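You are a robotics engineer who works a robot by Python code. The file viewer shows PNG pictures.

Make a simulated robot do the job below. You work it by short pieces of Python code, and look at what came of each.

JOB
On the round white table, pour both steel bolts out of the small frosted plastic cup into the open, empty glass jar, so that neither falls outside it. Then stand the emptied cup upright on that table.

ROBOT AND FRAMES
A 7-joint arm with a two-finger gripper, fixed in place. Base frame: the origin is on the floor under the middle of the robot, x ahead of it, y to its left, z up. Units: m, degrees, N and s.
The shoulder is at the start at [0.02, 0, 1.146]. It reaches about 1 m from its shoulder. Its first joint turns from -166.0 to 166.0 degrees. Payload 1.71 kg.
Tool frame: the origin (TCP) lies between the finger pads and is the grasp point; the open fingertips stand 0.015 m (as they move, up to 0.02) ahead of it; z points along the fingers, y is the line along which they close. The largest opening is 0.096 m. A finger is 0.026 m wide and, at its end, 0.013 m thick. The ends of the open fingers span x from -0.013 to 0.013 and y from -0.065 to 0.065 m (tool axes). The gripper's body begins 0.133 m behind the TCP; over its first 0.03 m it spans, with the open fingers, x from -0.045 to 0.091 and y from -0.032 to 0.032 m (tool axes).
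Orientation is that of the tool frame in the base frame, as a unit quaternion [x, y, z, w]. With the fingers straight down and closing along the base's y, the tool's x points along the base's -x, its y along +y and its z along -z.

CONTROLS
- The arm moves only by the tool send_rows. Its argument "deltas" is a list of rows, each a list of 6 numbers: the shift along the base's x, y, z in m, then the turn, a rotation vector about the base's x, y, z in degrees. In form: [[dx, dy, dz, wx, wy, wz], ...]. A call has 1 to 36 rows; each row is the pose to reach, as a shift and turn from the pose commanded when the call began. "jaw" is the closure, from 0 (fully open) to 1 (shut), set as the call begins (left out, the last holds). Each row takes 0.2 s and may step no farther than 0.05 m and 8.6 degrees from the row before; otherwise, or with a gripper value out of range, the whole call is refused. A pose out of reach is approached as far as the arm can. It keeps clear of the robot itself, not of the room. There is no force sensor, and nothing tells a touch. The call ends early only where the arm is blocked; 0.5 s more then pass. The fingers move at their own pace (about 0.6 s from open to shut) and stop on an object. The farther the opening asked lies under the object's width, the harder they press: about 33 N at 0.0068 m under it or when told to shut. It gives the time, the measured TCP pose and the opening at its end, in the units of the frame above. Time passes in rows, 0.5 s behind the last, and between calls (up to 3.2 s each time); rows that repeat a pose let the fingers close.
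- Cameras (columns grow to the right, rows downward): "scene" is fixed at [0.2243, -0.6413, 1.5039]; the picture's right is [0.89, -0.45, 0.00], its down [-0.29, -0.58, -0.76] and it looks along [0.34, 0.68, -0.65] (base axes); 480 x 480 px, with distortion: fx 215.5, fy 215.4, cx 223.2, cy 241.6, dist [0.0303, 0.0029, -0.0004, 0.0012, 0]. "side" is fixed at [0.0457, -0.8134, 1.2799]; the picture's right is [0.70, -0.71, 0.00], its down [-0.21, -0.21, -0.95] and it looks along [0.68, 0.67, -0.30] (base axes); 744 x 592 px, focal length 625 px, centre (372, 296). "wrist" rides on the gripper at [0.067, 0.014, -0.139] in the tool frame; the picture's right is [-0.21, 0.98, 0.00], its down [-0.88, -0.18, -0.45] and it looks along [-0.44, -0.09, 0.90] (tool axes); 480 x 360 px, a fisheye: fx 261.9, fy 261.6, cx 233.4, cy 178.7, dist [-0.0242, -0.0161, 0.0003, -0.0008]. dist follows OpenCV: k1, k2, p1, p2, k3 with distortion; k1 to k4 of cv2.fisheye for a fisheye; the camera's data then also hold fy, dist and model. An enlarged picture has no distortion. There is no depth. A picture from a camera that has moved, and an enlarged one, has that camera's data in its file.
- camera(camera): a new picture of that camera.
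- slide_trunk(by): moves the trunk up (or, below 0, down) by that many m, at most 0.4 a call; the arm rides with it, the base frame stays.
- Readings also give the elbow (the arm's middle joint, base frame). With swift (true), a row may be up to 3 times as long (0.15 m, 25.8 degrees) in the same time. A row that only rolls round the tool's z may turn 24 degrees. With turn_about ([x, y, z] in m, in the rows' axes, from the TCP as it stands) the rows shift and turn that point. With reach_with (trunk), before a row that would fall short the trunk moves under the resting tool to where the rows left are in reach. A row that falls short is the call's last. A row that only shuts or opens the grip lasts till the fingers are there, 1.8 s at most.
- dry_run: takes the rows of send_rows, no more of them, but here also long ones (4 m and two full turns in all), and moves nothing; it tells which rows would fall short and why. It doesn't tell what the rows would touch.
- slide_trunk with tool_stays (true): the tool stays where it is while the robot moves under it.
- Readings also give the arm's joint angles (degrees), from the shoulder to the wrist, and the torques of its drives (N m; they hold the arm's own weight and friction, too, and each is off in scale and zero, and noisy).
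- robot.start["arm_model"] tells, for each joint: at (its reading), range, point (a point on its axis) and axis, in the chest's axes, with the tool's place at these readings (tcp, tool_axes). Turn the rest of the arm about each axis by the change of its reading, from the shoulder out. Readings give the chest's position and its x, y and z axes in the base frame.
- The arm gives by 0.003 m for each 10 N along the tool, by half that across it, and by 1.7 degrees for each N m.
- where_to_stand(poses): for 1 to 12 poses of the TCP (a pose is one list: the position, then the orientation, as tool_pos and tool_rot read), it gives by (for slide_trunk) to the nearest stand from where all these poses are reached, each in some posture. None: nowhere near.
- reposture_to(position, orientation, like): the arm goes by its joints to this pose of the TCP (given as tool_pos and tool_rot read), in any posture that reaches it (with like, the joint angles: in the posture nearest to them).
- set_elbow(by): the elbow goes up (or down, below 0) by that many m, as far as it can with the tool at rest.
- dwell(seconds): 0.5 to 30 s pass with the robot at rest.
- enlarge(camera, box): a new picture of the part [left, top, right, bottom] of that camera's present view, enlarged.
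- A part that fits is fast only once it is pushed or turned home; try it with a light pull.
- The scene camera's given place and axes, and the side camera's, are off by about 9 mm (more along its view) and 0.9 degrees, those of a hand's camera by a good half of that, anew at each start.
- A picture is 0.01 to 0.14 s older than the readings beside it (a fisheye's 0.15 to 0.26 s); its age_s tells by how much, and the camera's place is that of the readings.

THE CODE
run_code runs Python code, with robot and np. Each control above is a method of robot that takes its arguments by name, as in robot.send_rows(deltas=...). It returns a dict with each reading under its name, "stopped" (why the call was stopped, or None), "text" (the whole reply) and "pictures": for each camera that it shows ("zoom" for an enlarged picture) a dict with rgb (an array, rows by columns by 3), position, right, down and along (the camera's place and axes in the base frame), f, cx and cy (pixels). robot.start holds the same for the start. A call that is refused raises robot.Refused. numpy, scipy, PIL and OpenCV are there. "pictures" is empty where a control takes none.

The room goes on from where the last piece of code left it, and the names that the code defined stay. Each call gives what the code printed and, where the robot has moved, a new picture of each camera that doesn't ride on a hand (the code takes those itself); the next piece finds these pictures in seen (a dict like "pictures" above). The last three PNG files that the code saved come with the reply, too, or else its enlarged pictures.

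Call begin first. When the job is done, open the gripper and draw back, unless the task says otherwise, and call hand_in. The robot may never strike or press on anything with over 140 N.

Request:
begin()

```text
The code runs in /workdir/runs/start0.
t: 0.0
tool_pos: [0.438, 0.2798, 1.1533]
tool_rot: [0.0, 1.0, 0.001, -0.001]
grip_width: 0.0957
joint angles: [-33.7, 17.7, 2.1, 95.9, -1.2, 65.7, 36.2]
joint torques: [1.72, -18.64, 0.11, -8.81, 0.01, -0.01, 0.02]
elbow: [0.152, 0.0899, 1.5176]
trunk travel left (down, up): [-0.225, 0.161]
chest position: [0.0182, 0.0003, 1.1449]
chest axes: [[0.9999, -0.0001, -0.0166], [0.0001, 1.0, 0.0], [0.0166, 0.0, 0.9999]]
at 0 s; pictures: scene, side
```

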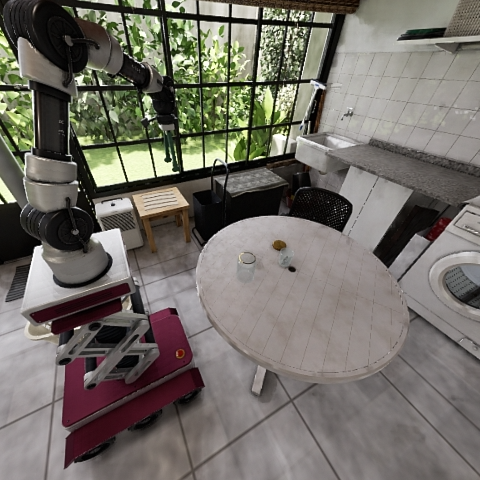

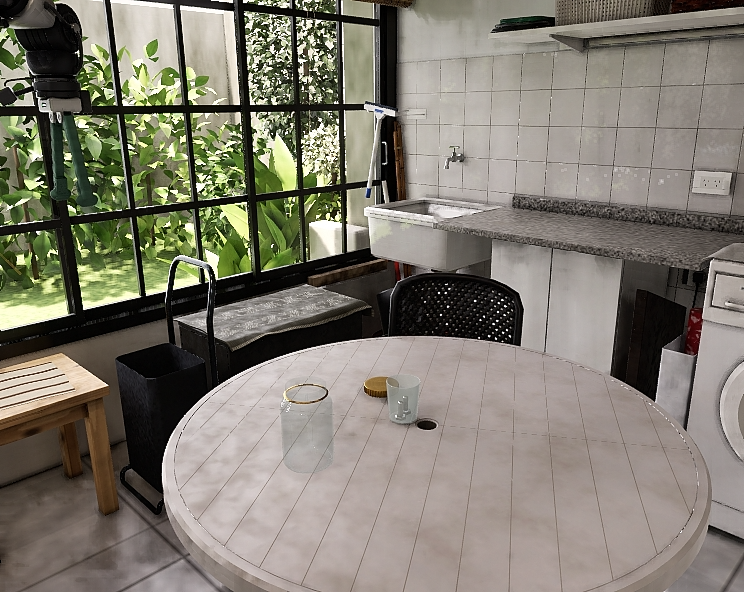

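```python
print(robot.start.keys())
print(robot.start['arm_model'])
for k,v in robot.start['pictures'].items():
    print(k,{a:b for a,b in v.items() if a!='rgb'})
r=robot.enlarge(camera='side',box=[260,350,460,490])
print(r['text'])
r=robot.enlarge(camera='scene',box=[225,225,310,295])
print(r['text'])
```

```text
dict_keys(['stopped', 'text', 't', 'tool_pos', 'tool_rot', 'grip_width', 'joint angles', 'joint torques', 'elbow', 'trunk travel left (down, up)', 'chest position', 'chest axes', 'pictures', 'arm_model'])
{'at': [-33.71, 17.73, 2.11, 95.86, -1.23, 65.67, 36.23], 'range': [[-164.0, 164.0], [-84.0, 118.0], [-147.0, 147.0], [2.0, 147.0], [-164.0, 164.0], [-115.0, 115.0], [-172.0, 172.0]], 'point': [[0.0038, 0.0, -0.1689], [0.001, -0.0001, 0.0005], [0.0297, 0.0203, 0.116], [0.1265, 0.0895, 0.3743], [0.2194, 0.1563, 0.368], [0.3911, 0.2799, 0.2791], [0.3933, 0.28, 0.2091]], 'axis': [[0.0166, 0.0, -0.9999], [-0.5549, 0.8319, -0.0092], [0.2375, 0.1689, 0.9566], [-0.5838, 0.8119, 0.0016], [0.7481, 0.5387, -0.3876], [-0.5904, 0.8069, -0.0182], [0.0322, 0.001, -0.9995]], 'slides': [False, False, False, False, False, False, False], 'tcp': [0.3994, 0.2802, 0.0222], 'tool_axes': [[-0.9995, 0.0003, -0.0322], [0.0003, 1.0, 0.001], [0.0322, 0.001, -0.9995]]}
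scene {'position': array([ 0.2243, -0.6413,  1.5039]), 'right': array([ 0.8945, -0.447 ,  0.    ]), 'down': array([-0.2914, -0.5832, -0.7583]), 'along': array([ 0.339 ,  0.6783, -0.6519]), 'f': 215.5, 'cx': 223.2, 'cy': 241.6, 'fy': 215.4, 'dist': array([ 0.0303,  0.0029, -0.0004,  0.0012,  0.    ]), 'model': 'radial', 'age_s': 0.044}
wrist {'position': array([0.3708, 0.2948, 1.2941]), 'right': array([ 0.2056,  0.9787, -0.0011]), 'down': array([ 0.8772, -0.1837,  0.4437]), 'along': array([ 0.4341, -0.0922, -0.8961]), 'f': 261.9, 'cx': 233.4, 'cy': 178.7, 'fy': 261.6, 'dist': array([-0.0242, -0.0161,  0.0003, -0.0008]), 'model': 'fisheye', 'age_s': 0.189}
side {'position': array([ 0.0457, -0.8134,  1.2799]), 'right': array([ 0.7044, -0.7098,  0.    ]), 'down': array([-0.2129, -0.2113, -0.9539]), 'along': array([ 0.6771,  0.672 , -0.3   ]), 'f': 625.0, 'cx': 372.0, 'cy': 296.0, 'age_s': 0.045}
3.72 times; it has an f, cx and cy of its own
5.69 times; it has an f, cx and cy of its own
at 0 s; pictures: 002_zoom.png, 003_zoom.png
```

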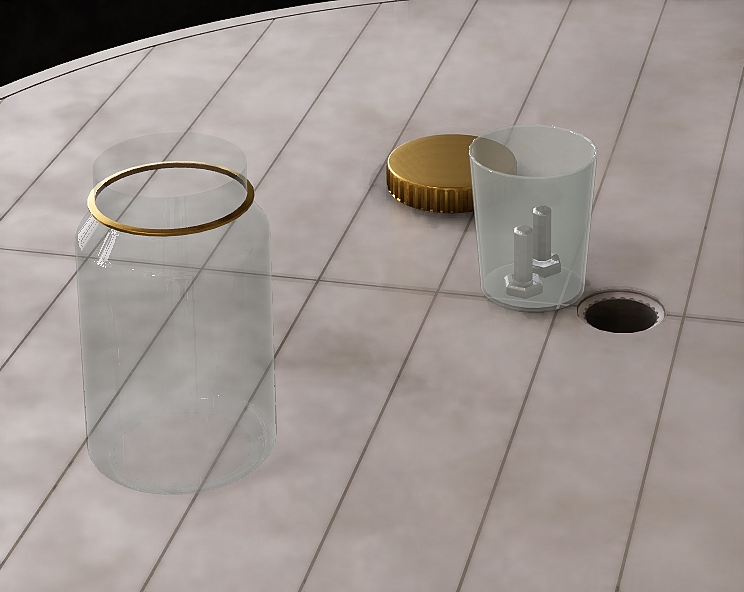

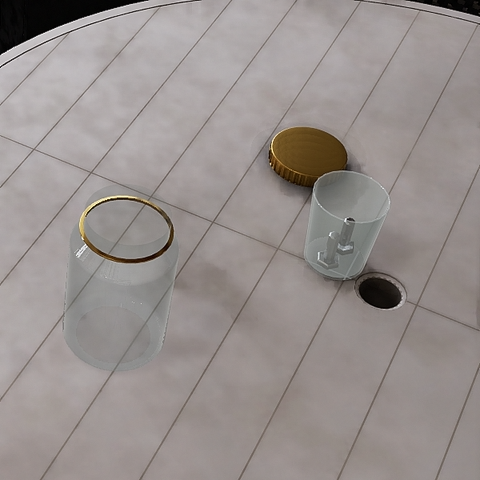

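```python
import cv2
from PIL import Image
from scipy.spatial.transform import Rotation as Rot
zs=robot.enlarge(camera='side',box=[260,350,460,490])['pictures']['zoom']
zc=robot.enlarge(camera='scene',box=[225,225,310,295])['pictures']['zoom']
def ray(p,u,v):
    if p.get('model')=='fisheye':
        K=np.array([[p['f'],0,p['cx']],[0,p['fy'],p['cy']],[0,0,1.]])
        x,y=cv2.fisheye.undistortPoints(np.array([[[u,v]]],float),K,np.array(p['dist'],float))[0,0]
    elif p.get('model')=='radial':
        K=np.array([[p['f'],0,p['cx']],[0,p['fy'],p['cy']],[0,0,1.]])
        x,y=cv2.undistortPoints(np.array([[[u,v]]],float),K,np.array(p['dist'],float))[0,0]
    else:
        x=(u-p['cx'])/p['f'];y=(v-p['cy'])/p.get('fy',p['f'])
    d=np.array(p['right'])*x+np.array(p['down'])*y+np.array(p['along'])
    return np.array(p['position']),d/np.linalg.norm(d)
def proj(p,P):
    P=np.atleast_2d(P)-np.array(p['position'])
    X=np.stack([P@p['right'],P@p['down'],P@p['along']],1)
    K=np.array([[p['f'],0,p['cx']],[0,p.get('fy',p['f']),p['cy']],[0,0,1.]])
    if p.get('model')=='fisheye':
        return cv2.fisheye.projectPoints(X[None].astype(float),np.zeros(3),np.zeros(3),K,np.array(p['dist'],float))[0][0]
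    if p.get('model')=='radial':
        return cv2.projectPoints(X.astype(float),np.zeros(3),np.zeros(3),K,np.array(p['dist'],float))[0][:,0]
    return X[:,:2]/X[:,2:]*np.array([K[0,0],K[1,1]])+K[:2,2]
def tri(rays):
    A=np.zeros((3,3));b=np.zeros(3)
    for o,d in rays:
        M=np.eye(3)-np.outer(d,d);A+=M;b+=M@o
    P=np.linalg.solve(A,b)
    return P,[np.linalg.norm(np.cross(P-o,d)) for o,d in rays]
def onz(p,u,v,z):
    o,d=ray(p,u,v);return o+d*(z-o[2])/d[2]
np.set_printoptions(precision=4,suppress=True)
for n,a,b in [('ring',(171,198),(126,229)),('hole',(621,311),(380,291)),('cuprim',(533,151),(351,196)),('lid',(452,161),(309,151)),('bolt',(541,209),(349,221)),('jarbottom',(181,445),(114,328))]:
    print(n,tri([ray(zs,*a),ray(zc,*b)]))
w=robot.camera(camera='wrist')['pictures']['wrist']
Image.fromarray(w['rgb']).save('w.png')
```

```text
ring (array([ 0.627 , -0.0807,  0.8203]), [np.float64(0.0024646664953501154), np.float64(0.0024646664953502416)])
hole (array([ 0.8579, -0.1473,  0.6995]), [np.float64(0.0035812468686379872), np.float64(0.003581246868637938)])
cuprim (array([ 0.8504, -0.0942,  0.7727]), [np.float64(0.0027258922209621316), np.float64(0.0027258922209621277)])
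lid (array([0.9119, 0.0236, 0.707 ]), [np.float64(0.004026504307367331), np.float64(0.0040265043073674026)])
bolt (array([ 0.8593, -0.0919,  0.7362]), [np.float64(0.0031046606216612598), np.float64(0.0031046606216612823)])
jarbottom (array([ 0.632 , -0.0732,  0.6906]), [np.float64(0.003825543879374692), np.float64(0.0038255438793745942)])
at 0 s; pictures: w.png
```

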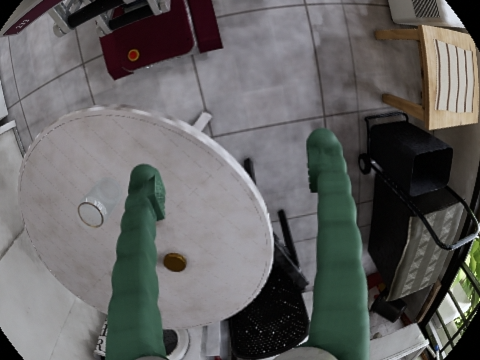

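```python
S={'p':np.array(robot.start['tool_pos'],float),'R':Rot.from_quat([0,1,0,0])}
last=robot.start
def rows_to(p,R,step=0.03,astep=6,p0=None,R0=None):
    p0=S['p'] if p0 is None else p0; R0=S['R'] if R0 is None else R0
    dp=np.array(p)-p0; rv=(R*R0.inv()).as_rotvec(degrees=True)
    n=int(max(1,np.ceil(np.linalg.norm(dp)/step),np.ceil(np.linalg.norm(rv)/astep)))
    return [list(np.r_[dp*(i+1)/n,rv*(i+1)/n]) for i in range(n)]
def send(rows,**k):
    global last
    rows=[[float(x) for x in r] for r in rows]
    r=robot.send_rows(deltas=rows,**k); last=r
    S['p']=S['p']+np.array(rows[-1][:3]); S['R']=Rot.from_rotvec(rows[-1][3:],degrees=True)*S['R']
    e=np.array(r['tool_pos'])-S['p']; ea=(Rot.from_quat(r['tool_rot'])*S['R'].inv()).as_rotvec(degrees=True)
    print('t',r['t'],'pos',r['tool_pos'],'err',e,ea.round(2),'grip',r['grip_width'],'stop',r['stopped'],'q',r['joint angles'],'elbow',r['elbow'])
    if r['stopped']: print(r['text'])
    return r
def goto(p,R=None,step=0.03,astep=6,**k):
    R=S['R'] if R is None else R
    rows=rows_to(p,R,step,astep)
    assert len(rows)<=36,len(rows)
    return send(rows,**k)
def dry(p,R):
    r=robot.dry_run(deltas=[[float(x) for x in r] for r in rows_to(p,R,0.045,8)]);print(r['text']);return r
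def wpic(name='w.png',s=2):
    w=robot.camera(camera='wrist')['pictures']['wrist']
    Image.fromarray(w['rgb']).resize((480*s,360*s),Image.LANCZOS).save(name);return w
Rd=Rot.from_quat([0,1,0,0])
dry([0.55,-0.02,1.02],Rd)
r=goto([0.55,-0.02,1.02],Rd)
print(r['text'])
w1=wpic()
```

```text
every row is in reach
t 3.6 pos [0.5505, -0.0206, 1.0198] err [ 0.0005 -0.0006 -0.0002] [0.   0.11 0.  ] grip 0.0957 stop None q [-0.3, 29.3, -3.6, 101.8, 2.5, 48.2, -4.5] elbow [0.248, -0.0017, 1.477]
t: 3.6
tool_pos: [0.5505, -0.0206, 1.0198]
tool_rot: [0.0, 1.0, 0.0, -0.001]
grip_width: 0.0957
joint angles: [-0.3, 29.3, -3.6, 101.8, 2.5, 48.2, -4.5]
joint torques: [1.25, -22.01, -0.33, -8.08, -0.03, 0.02, 0.02]
elbow: [0.248, -0.0017, 1.477]
joints allow a turn about the tool's z of: [220.0, -220.0]
trunk travel left (down, up): [-0.225, 0.161]
chest position: [0.0182, 0.0003, 1.1449]
chest axes: [[0.9999, 0.0, -0.0165], [0.0, 1.0, -0.0001], [0.0165, 0.0001, 0.9999]]
at 4 s; pictures: scene, side, w.png
```

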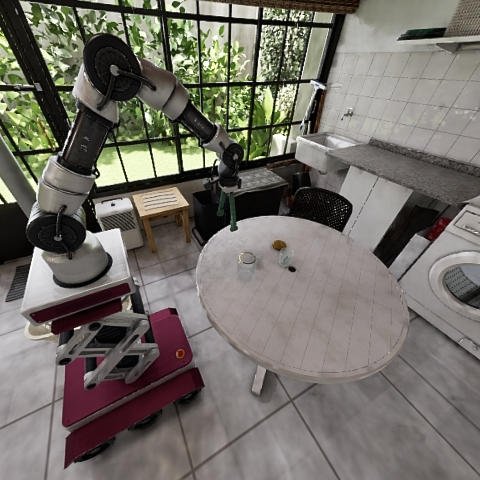

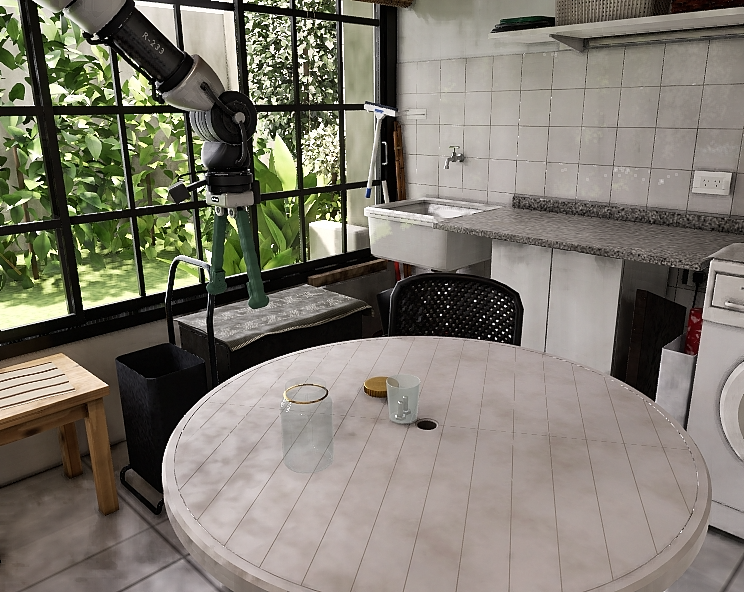

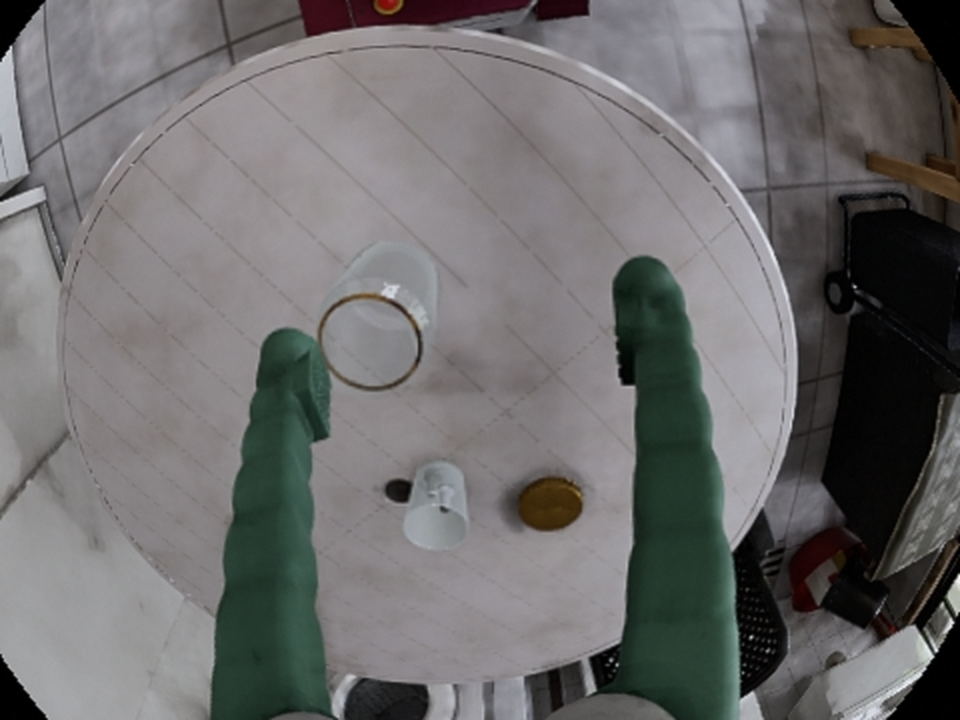

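```python
def zoom(cam,P,half,name=None):
    p=robot.camera(camera=cam)['pictures'][cam]
    u,v=proj(p,P)[0]
    H,W=p['rgb'].shape[:2]
    hw=half;hh=half*H/W
    u=min(max(u,hw),W-hw);v=min(max(v,hh),H-hh)
    z=robot.enlarge(camera=cam,box=[int(u-hw),int(v-hh),int(u+hw),int(v+hh)])['pictures']['zoom']
    if name: 
        im=Image.fromarray(z['rgb'])
        if cam=='wrist': im=im.resize((im.width*2,im.height*2),Image.LANCZOS)
        im.save(name)
    return z
J=np.array([0.63,-0.08,0.77]);C=np.array([0.85,-0.092,0.735])
j1=zoom('wrist',J,64,'a.png');c1=zoom('wrist',C+[0,0.03,0],64,'b.png')
print({a:b for a,b in j1.items() if a!='rgb'},j1['rgb'].shape)
```

```text
{'position': array([ 0.4826, -0.0061,  1.1595]), 'right': array([0.2053, 0.9787, 0.0024]), 'down': array([ 0.8776, -0.1851,  0.4424]), 'along': array([ 0.4333, -0.0888, -0.8968]), 'f': 924.6, 'cx': 346.3, 'cy': 312.0, 'age_s': 0.204} (480, 480, 3)
at 4 s; pictures: a.png, b.png
```

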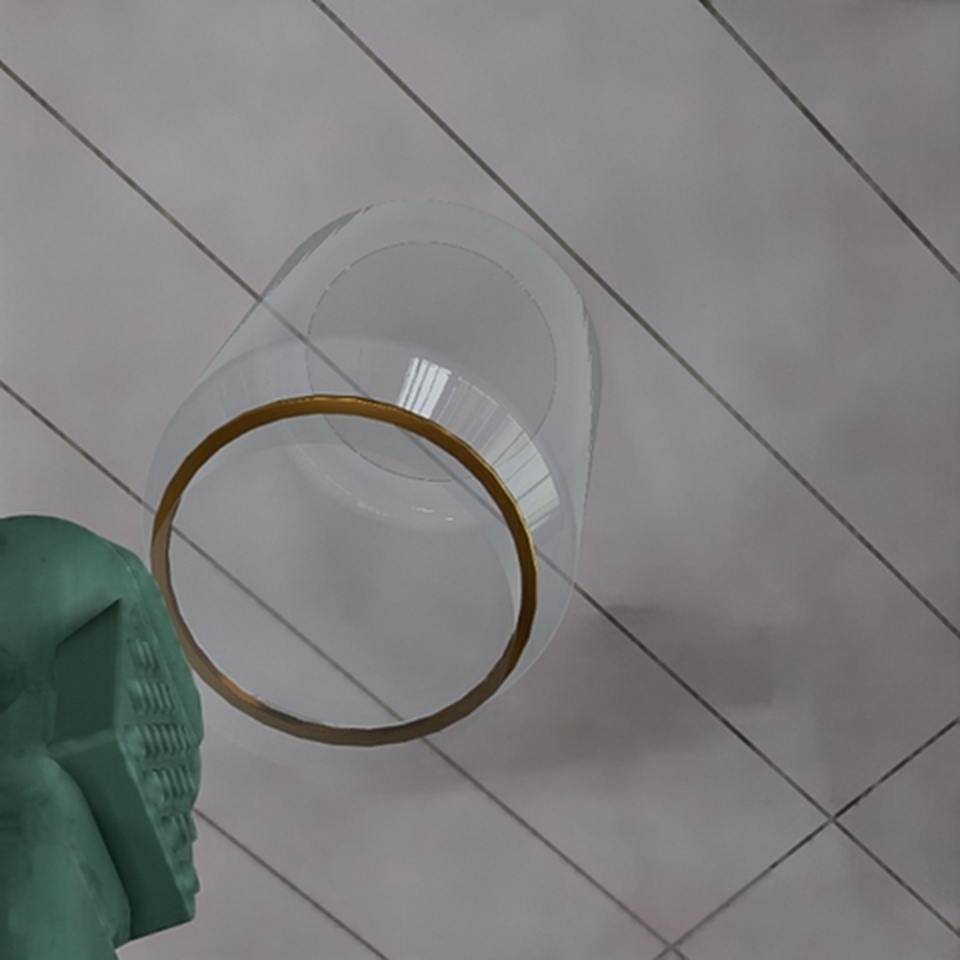

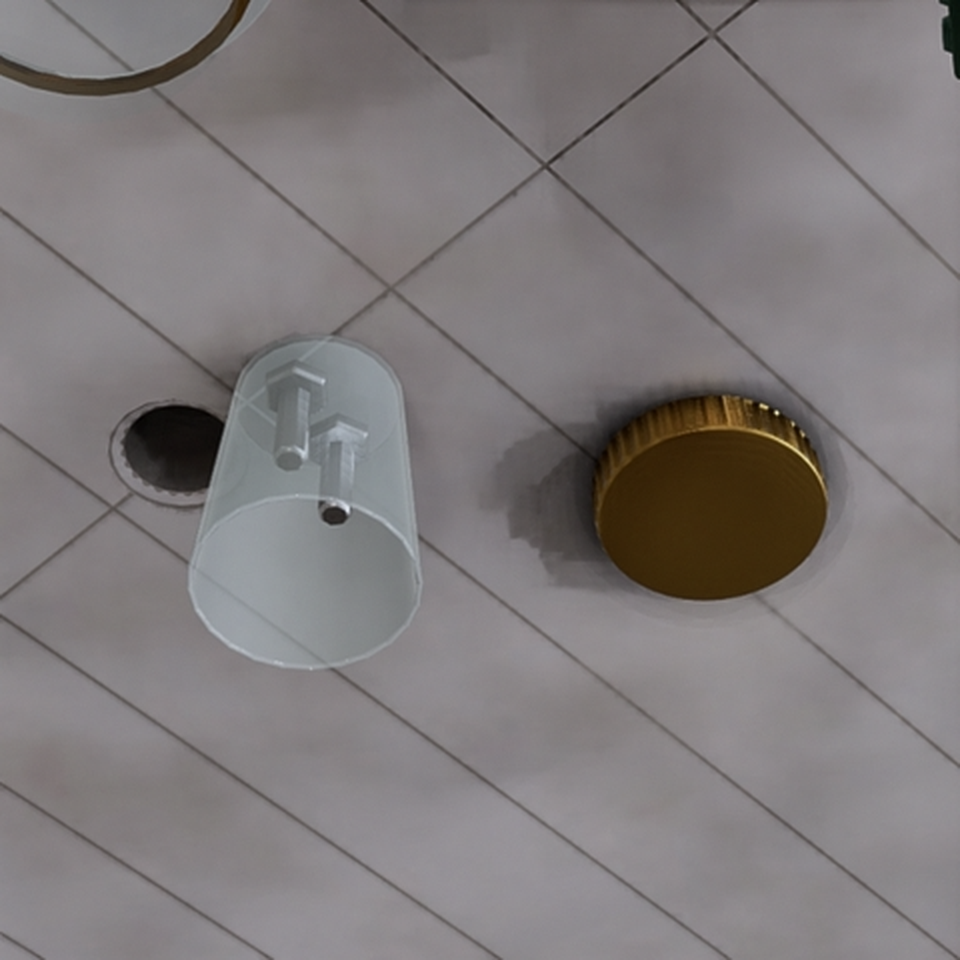

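```python
dry([0.76,-0.10,0.97],Rd)
r=goto([0.76,-0.10,0.97],Rd)
w2=wpic()
j2=zoom('wrist',J,70,'a.png');c2=zoom('wrist',C+[0,0.02,0],70,'b.png')
```

```text
every row is in reach
t 5.7 pos [0.7536, -0.1008, 0.9723] err [-0.0064 -0.0008  0.0023] [ 0.11  0.92 -0.11] grip 0.0957 stop None q [7.2, 66.7, -3.0, 34.3, 3.0, 79.1, -8.9] elbow [0.4009, -0.0506, 1.2678]
at 6 s; pictures: scene, side, w.png, a.png, b.png
```

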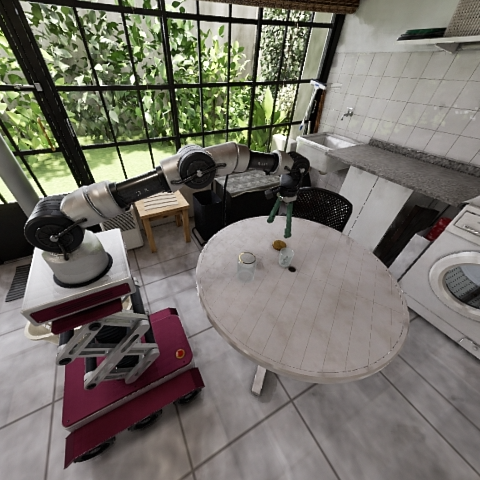

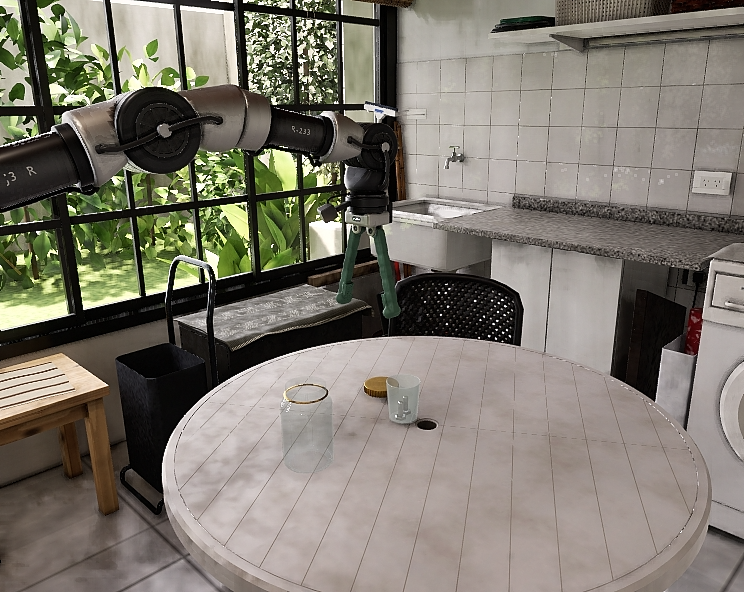

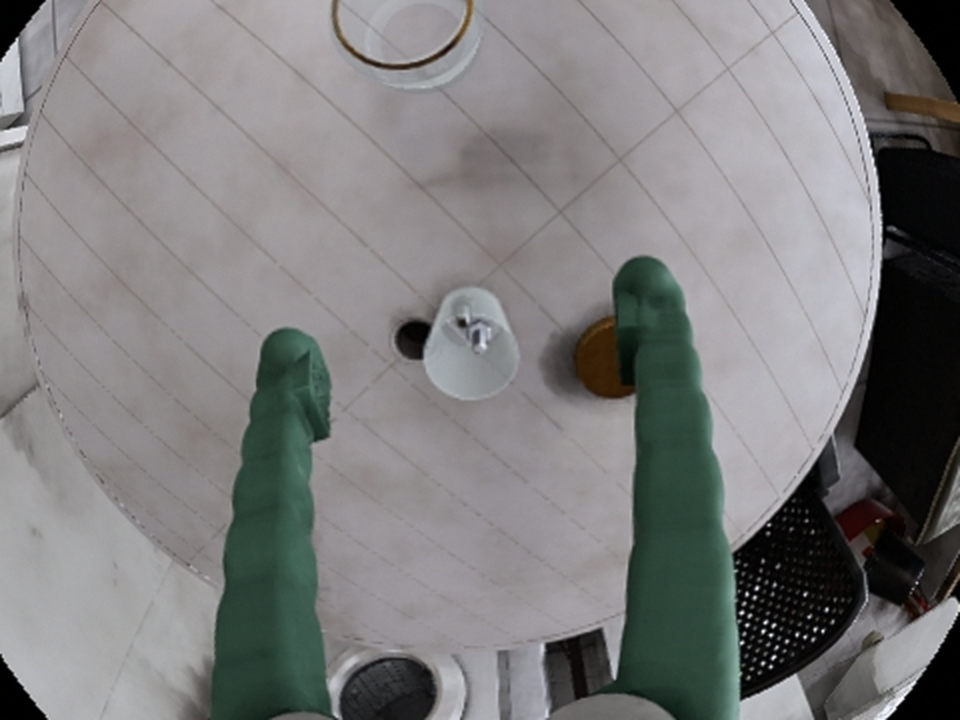

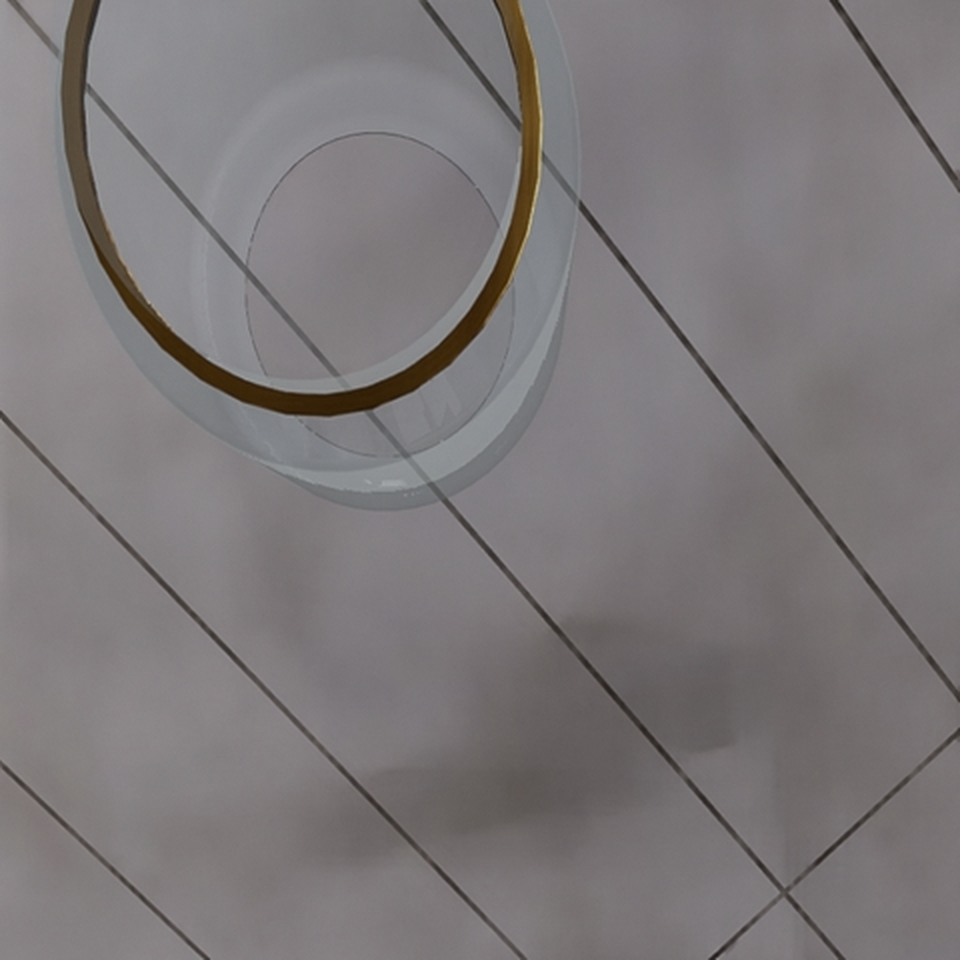

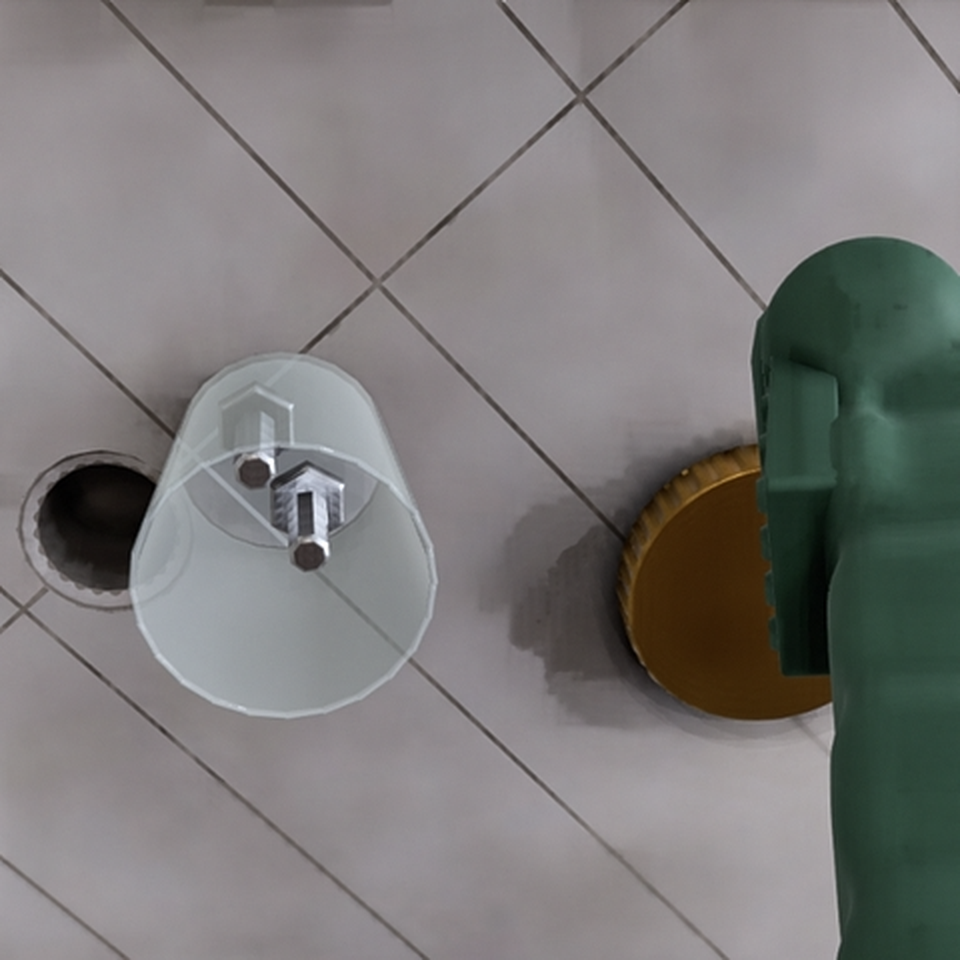

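```python
print(c2['position'],j2['position'])
r=robot.dwell(seconds=1);print(r['text'])
def R2(p,u,v): return ray(p,(u+0.5)/2-0.5,(v+0.5)/2-0.5)
print('X1',tri([R2(c1,546,166),R2(c2,581,97)]), tri([R2(j1,833,820),R2(j2,785,891)]))
print('X2',tri([R2(c1,390,290),R2(c2,378,284)]))
print('X3',tri([R2(c1,116,507),R2(c2,24,609)]))
print('b1',tri([R2(c1,290,459),R2(c2,255,471)]))
print('b2',tri([R2(c1,334,515),R2(c2,310,554)]))
print('rim',tri([R2(c1,306,581),R2(c2,284,581)]))
print('jb',tri([R2(j1,431,361),R2(j2,380,294)]))
```

```text
[ 0.6887 -0.0856  1.1127] [ 0.6887 -0.0856  1.1127]
t: 6.7
tool_pos: [0.7541, -0.0998, 0.9737]
tool_rot: [0.001, 1.0, 0.002, -0.009]
grip_width: 0.0957
joint angles: [7.2, 67.6, -3.0, 32.3, 3.0, 80.2, -8.8]
joint torques: [1.68, -32.65, -0.17, -8.76, 0.0, -0.02, -0.02]
elbow: [0.4047, -0.0519, 1.2635]
trunk travel left (down, up): [-0.225, 0.161]
chest position: [0.0209, -0.0006, 1.1459]
chest axes: [[0.9999, 0.0, -0.0167], [0.0, 1.0, 0.0], [0.0167, 0.0, 0.9999]]
X1 (array([ 0.7699, -0.0259,  0.707 ]), [np.float64(0.0015469949556572897), np.float64(0.0015469949556573903)]) (array([ 0.7689, -0.0259,  0.7088]), [np.float64(0.0017604497835351587), np.float64(0.0017604497835351323)])
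X2 (array([ 0.8038, -0.0808,  0.7082]), [np.float64(0.001352746485583618), np.float64(0.0013527464855836269)])
X3 (array([ 0.8731, -0.1898,  0.7058]), [np.float64(0.0018846865873095211), np.float64(0.0018846865873095558)])
b1 (array([ 0.8315, -0.1173,  0.7455]), [np.float64(0.0014919730347573259), np.float64(0.001491973034757238)])
b2 (array([ 0.8546, -0.1089,  0.7466]), [np.float64(0.0013568716414937437), np.float64(0.001356871641493832)])
rim (array([ 0.8428, -0.113 ,  0.7842]), [np.float64(0.0014969194085489423), np.float64(0.0014969194085489032)])
jb (array([ 0.6131, -0.1019,  0.7091]), [np.float64(0.0015305942995785455), np.float64(0.0015305942995785498)])
at 7 s; pictures: scene, side
```

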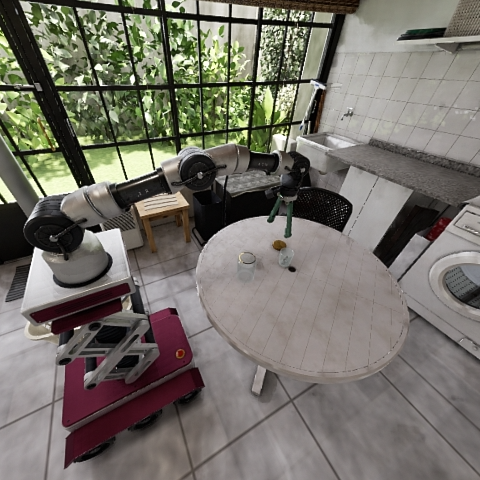

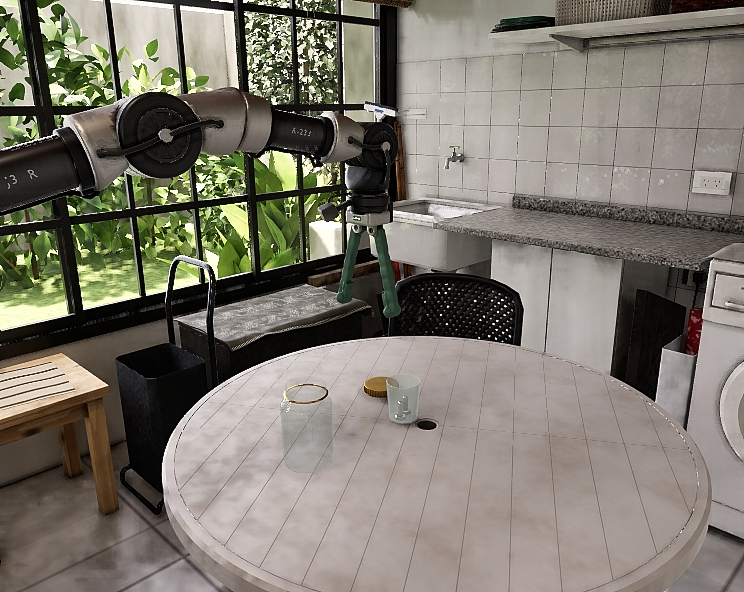

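```python
am=robot.start['arm_model']
from scipy.optimize import least_squares
def fk(q,chest=None,pts=False):
    chest=np.array(last['chest position']) if chest is None else np.array(chest)
    CA=np.array(last['chest axes']).T
    Rm=np.eye(3);t=np.zeros(3);P=[]
    for i in range(7):
        a=np.array(am['axis'][i]);a=a/np.linalg.norm(a);p=np.array(am['point'][i])
        P.append(chest+CA@(Rm@p+t))
        Ri=Rot.from_rotvec(a*np.radians(q[i]-am['at'][i])).as_matrix()
        t=Rm@(p-Ri@p)+t;Rm=Rm@Ri
    pos=chest+CA@(Rm@np.array(am['tcp'])+t);Rt=CA@Rm@np.array(am['tool_axes']).T
    return (pos,Rot.from_matrix(Rt),np.array(P)) if pts else (pos,Rot.from_matrix(Rt))
print(fk(r['joint angles'])[0],fk(r['joint angles'])[1].as_quat())
rng=np.array(am['range'])
def ik(p,R,q0,chest=None):
    def f(q):
        a,b=fk(q,chest);return np.r_[(a-p)*1000,(b*R.inv()).as_rotvec(degrees=True)*5,(q-q0)*0.005,q[2]*0.01]
    s=least_squares(f,np.clip(q0,rng[:,0]+1,rng[:,1]-1),bounds=(rng[:,0],rng[:,1]));return s.x,np.linalg.norm(s.fun[:6])
def Rof(yaw,pitch):
    # fingers point along heading yaw, pitched down by pitch; camera on top/front
    y,p=np.radians([yaw,pitch]);d=np.array([np.cos(y),np.sin(y),0]);u=np.array([0,0,1.])
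    z=d*np.cos(p)-u*np.sin(p);x=u*np.cos(p)+d*np.sin(p)
    return Rot.from_matrix(np.stack([x,np.cross(z,x),z],1))
for dz in (-0.1,-0.2):
    ch=np.array([0.02,0,1.146+dz]);q=np.array(r['joint angles'],float);print('dz',dz)
    for p,yaw,pit in [([0.66,-0.1,0.97],-180,90),([0.66,-0.1,0.97],-135,90),([0.66,-0.1,0.97],-90,90),([0.66,-0.1,0.97],-50,90),([0.70,-0.0,0.95],-50,55),([0.78,-0.04,0.85],-50,22),([0.843,-0.113,0.745],-50,22),([0.843,-0.113,0.9],-50,22),([0.7,-0.04,0.9],-70,22),([0.613,-0.02,0.87],-90,22),([0.613,-0.03,0.87],-90,60),([0.613,-0.04,0.88],-90,100),([0.613,-0.05,0.89],-90,130),([0.613,-0.08,0.90],-90,160)]:
        q,e=ik(np.array(p),Rof(yaw,pit),q,ch);P=fk(q,ch,True)[2];print(p,yaw,pit,q.round(0),round(e,2),'elbow',P[3].round(2),'wrist',P[5].round(2))
```

```text
[ 0.741  -0.1006  0.9869] [ 0.0005  1.      0.0017 -0.0006]
dz -0.1
[0.66, -0.1, 0.97] -180 90 [ 8. 46. -1. 63.  1. 71. -9.] 0.0 elbow [ 0.33 -0.05  1.3 ] wrist [ 0.66 -0.1   1.23]
[0.66, -0.1, 0.97] -135 90 [ 10.  46.   3.  63.  -2.  71. -53.] 0.0 elbow [ 0.33 -0.05  1.3 ] wrist [ 0.66 -0.1   1.23]
[0.66, -0.1, 0.97] -90 90 [ 11.  46.   4.  63.  -3.  71. -97.] 0.0 elbow [ 0.33 -0.06  1.3 ] wrist [ 0.66 -0.1   1.23]
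[0.66, -0.1, 0.97] -50 90 [  11.   46.    4.   63.   -3.   71. -137.] 0.0 elbow [ 0.33 -0.06  1.3 ] wrist [ 0.66 -0.1   1.23]
[0.7, -0.0, 0.95] -50 55 [-14.  42.  -5.  83. -40.  44. -93.] 0.0 elbow [0.31 0.07 1.32] wrist [0.61 0.11 1.16]
[0.78, -0.04, 0.85] -50 22 [-18.  65.  -8.  76. -91.  51. -42.] 0.0 elbow [0.39 0.11 1.18] wrist [0.63 0.14 0.95]
[0.843, -0.113, 0.745] -50 22 [ -7.  84.  -3.  50. -95.  49. -50.] 0.0 elbow [0.42 0.05 1.05] wrist [0.69 0.07 0.84]
[0.843, -0.113, 0.9] -50 22 [ -6.  66.  -0.  62. -92.  50. -58.] 0.0 elbow [0.4  0.04 1.17] wrist [0.69 0.07 1.  ]
[0.7, -0.04, 0.9] -70 22 [-17.  60.   0.  77. -77.  72. -46.] 0.0 elbow [0.37 0.11 1.22] wrist [0.62 0.18 1.  ]
[0.613, -0.02, 0.87] -90 22 [-20.  63.   1.  75. -61.  87. -39.] 0.0 elbow [0.38 0.13 1.19] wrist [0.61 0.22 0.97]
[0.613, -0.03, 0.87] -90 60 [ -6.  48.   5.  84. -39.  61. -56.] 0.0 elbow [0.34 0.04 1.29] wrist [0.61 0.1  1.09]
[0.613, -0.04, 0.88] -90 100 [ 15.  44.  11.  84.   3.  54. -98.] 0.0 elbow [ 0.32 -0.07  1.31] wrist [ 0.61 -0.08  1.13]
[0.613, -0.05, 0.89] -90 130 [  25.   52.    9.   76.   33.   70. -125.] 0.0 elbow [ 0.33 -0.14  1.26] wrist [ 0.61 -0.22  1.09]
[0.613, -0.08, 0.9] -90 160 [  32.   67.    6.   61.   52.   95. -134.] 0.0 elbow [ 0.35 -0.2   1.17] wrist [ 0.61 -0.32  0.99]
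dz -0.2
[0.66, -0.1, 0.97] -180 90 [ 8. 44. -1. 49.  1. 87. -9.] 0.0 elbow [ 0.33 -0.05  1.21] wrist [ 0.66 -0.1   1.23]
[0.66, -0.1, 0.97] -135 90 [ 10.  44.   2.  49.  -2.  87. -53.] 0.0 elbow [ 0.32 -0.05  1.21] wrist [ 0.66 -0.1   1.23]
[0.66, -0.1, 0.97] -90 90 [ 10.  44.   3.  49.  -2.  87. -98.] 0.0 elbow [ 0.32 -0.05  1.21] wrist [ 0.66 -0.1   1.23]
[0.66, -0.1, 0.97] -50 90 [  10.   44.    3.   49.   -2.   87. -138.] 0.0 elbow [ 0.32 -0.05  1.21] wrist [ 0.66 -0.1   1.23]
[0.7, -0.0, 0.95] -50 55 [ -13.   36.   -3.   76.  -35.   55. -102.] 0.0 elbow [0.28 0.06 1.25] wrist [0.61 0.11 1.16]
[0.78, -0.04, 0.85] -50 22 [-17.  55.  -6.  79. -87.  52. -52.] 0.0 elbow [0.36 0.1  1.15] wrist [0.63 0.14 0.95]
[0.843, -0.113, 0.745] -50 22 [ -7.  72.  -3.  60. -93.  49. -53.] 0.0 elbow [0.41 0.05 1.04] wrist [0.69 0.07 0.84]
[0.843, -0.113, 0.9] -50 22 [ -6.  58.   0.  62. -85.  51. -69.] 0.0 elbow [0.38 0.04 1.13] wrist [0.69 0.07 1.  ]
[0.7, -0.04, 0.9] -70 22 [-17.  50.  -0.  77. -74.  75. -55.] 0.0 elbow [0.34 0.1  1.17] wrist [0.62 0.18 1.  ]
[0.613, -0.02, 0.87] -90 22 [-20.  54.   0.  76. -60.  90. -46.] 0.0 elbow [0.35 0.12 1.15] wrist [0.61 0.22 0.97]
[0.613, -0.03, 0.87] -90 60 [ -7.  40.   4.  80. -35.  70. -65.] 0.0 elbow [0.31 0.04 1.23] wrist [0.61 0.1  1.09]
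[0.613, -0.04, 0.88] -90 100 [ 12.  38.   7.  78.   6.  66. -99.] 0.0 elbow [ 0.29 -0.06  1.24] wrist [ 0.61 -0.08  1.13]
[0.613, -0.05, 0.89] -90 130 [  23.   45.    6.   72.   34.   80. -120.] 0.0 elbow [ 0.31 -0.12  1.2 ] wrist [ 0.61 -0.22  1.09]
[0.613, -0.08, 0.9] -90 160 [  31.   58.    5.   62.   54.  100. -128.] 0.0 elbow [ 0.33 -0.18  1.12] wrist [ 0.61 -0.32  0.99]
at 7 s; pictures: none, as the robot has not moved
```

```python
views=[]
def snap(tag):
    r=robot.dwell(seconds=0.6)
    d={'tag':tag,'tp':np.array(r['tool_pos']),'tq':np.array(r['tool_rot']),'q':r['joint angles'],'chest':r['chest position']}
    d['w']=robot.camera(camera='wrist')['pictures']['wrist']
    d['c']=zoom('wrist',[0.82,-0.09,0.72],75)
    d['j']=zoom('wrist',[0.613,-0.102,0.78],75)
    views.append(d);print(tag,d['tp'],d['tq'],'fk-diff',d['tp']-fk(d['q'],d['chest'])[0]);return d
goto([0.64,-0.1,0.97],Rd)
r=robot.slide_trunk(by=-0.15,tool_stays=True);print(r['text']);last=r
d=snap('v0')
Image.fromarray(d['w']['rgb']).resize((960,720)).save('w.png')
```

```text
t 8.3 pos [0.6354, -0.0961, 0.9734] err [-0.0046  0.0039  0.0034] [ 0.11 -0.11  0.  ] grip 0.0957 stop None q [7.6, 43.8, -2.8, 82.6, 2.9, 52.6, -11.3] elbow [0.3232, -0.0442, 1.409]
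t: 11.2
tool_pos: [0.634, -0.0965, 0.9746]
tool_rot: [0.001, 1.0, 0.001, 0.0]
grip_width: 0.0957
joint angles: [6.8, 35.8, -4.4, 70.4, 3.1, 73.0, -11.1]
joint torques: [2.0, -24.79, -0.79, -9.03, -0.02, -0.08, 0.05]
elbow: [0.2868, -0.037, 1.3002]
trunk travel left (down, up): [-0.075, 0.311]
chest position: [0.017, -0.0007, 0.9943]
chest axes: [[0.9999, 0.0, -0.0167], [0.0, 1.0, 0.0], [0.0167, 0.0, 0.9999]]
v0 [ 0.6326 -0.0971  0.9736] [0.001 1.    0.001 0.   ] fk-diff [ 0.0169 -0.0009 -0.01  ]
at 12 s; pictures: scene, side, w.png
```

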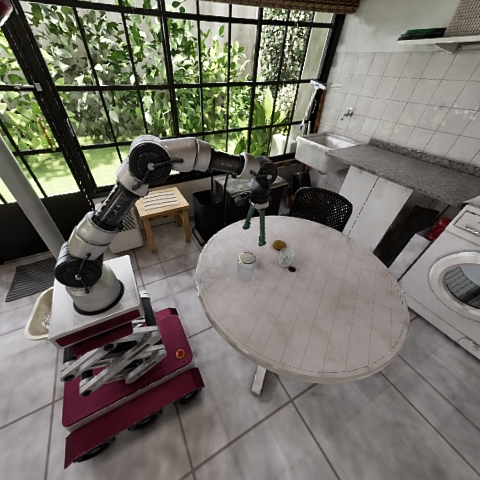

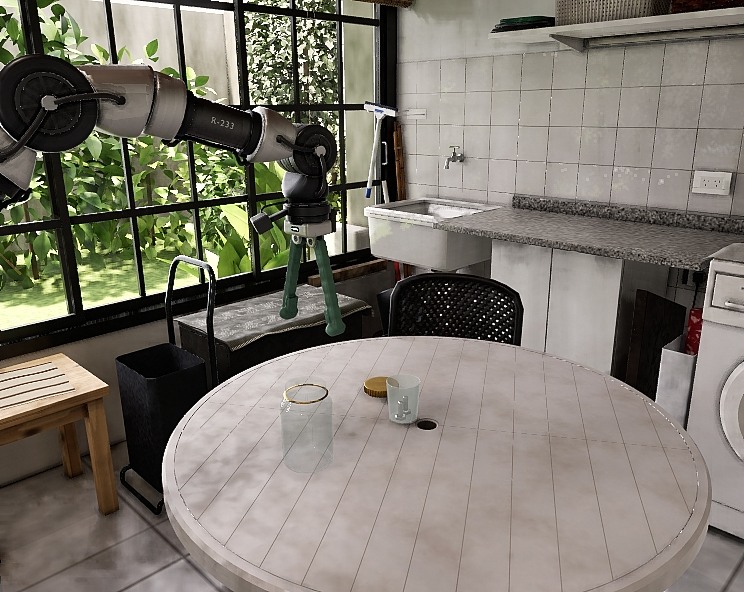

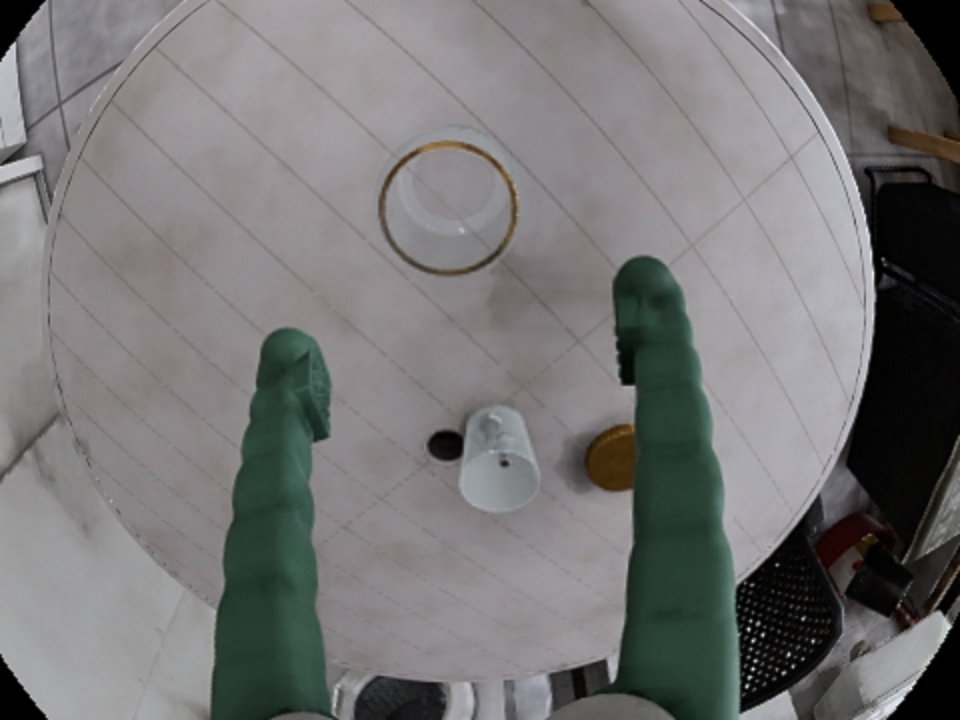

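```python
S['p']=np.array([0.634,-0.0965,0.9742])
goto([0.70,-0.10,0.97],Rof(-135,90));snap('v1')
goto([0.70,-0.10,0.97],Rof(-90,90));snap('v2')
goto([0.70,-0.04,0.97],Rof(-60,70));snap('v3')
ims=[np.hstack([v['c']['rgb'],v['j']['rgb']]) for v in views]
Image.fromarray(np.vstack(ims[:2])).save('a.png');Image.fromarray(np.vstack(ims[2:])).save('b.png')
Image.fromarray(views[-1]['w']['rgb']).resize((960,720)).save('w.png')
```

```text
t 13.8 pos [0.698, -0.1005, 0.9701] err [-0.002  -0.0005  0.0001] [0.1  0.66 0.03] grip 0.0957 stop None q [10.6, 49.0, 5.0, 46.1, -3.7, 84.7, -51.9] elbow [0.345, -0.0595, 1.2309]
v1 [ 0.6985 -0.1003  0.9701] [-0.381  0.924  0.001 -0.004] fk-diff [ 0.0179  0.0013 -0.0119]
t 16.4 pos [0.7009, -0.0998, 0.9684] err [ 0.0009  0.0002 -0.0016] [ 0.08  0.57 -0.16] grip 0.0957 stop None q [13.3, 49.8, 12.7, 45.7, -9.6, 84.9, -94.0] elbow [0.3436, -0.0691, 1.2267]
v2 [ 0.7008 -0.0998  0.9687] [-0.705  0.709  0.003 -0.002] fk-diff [ 0.0183  0.0001 -0.0112]
t 18.5 pos [0.6999, -0.0403, 0.9703] err [-0.0001 -0.0003  0.0003] [-0.07  0.38  0.04] grip 0.0957 stop None q [2.3, 39.4, 10.4, 67.8, -27.1, 66.4, -105.2] elbow [0.3077, -0.0007, 1.2807]
v3 [ 0.7001 -0.0405  0.9701] [ 0.853 -0.492  0.147  0.088] fk-diff [ 0.0196  0.0011 -0.0114]
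at 19 s; pictures: scene, side, a.png, b.png, w.png
```

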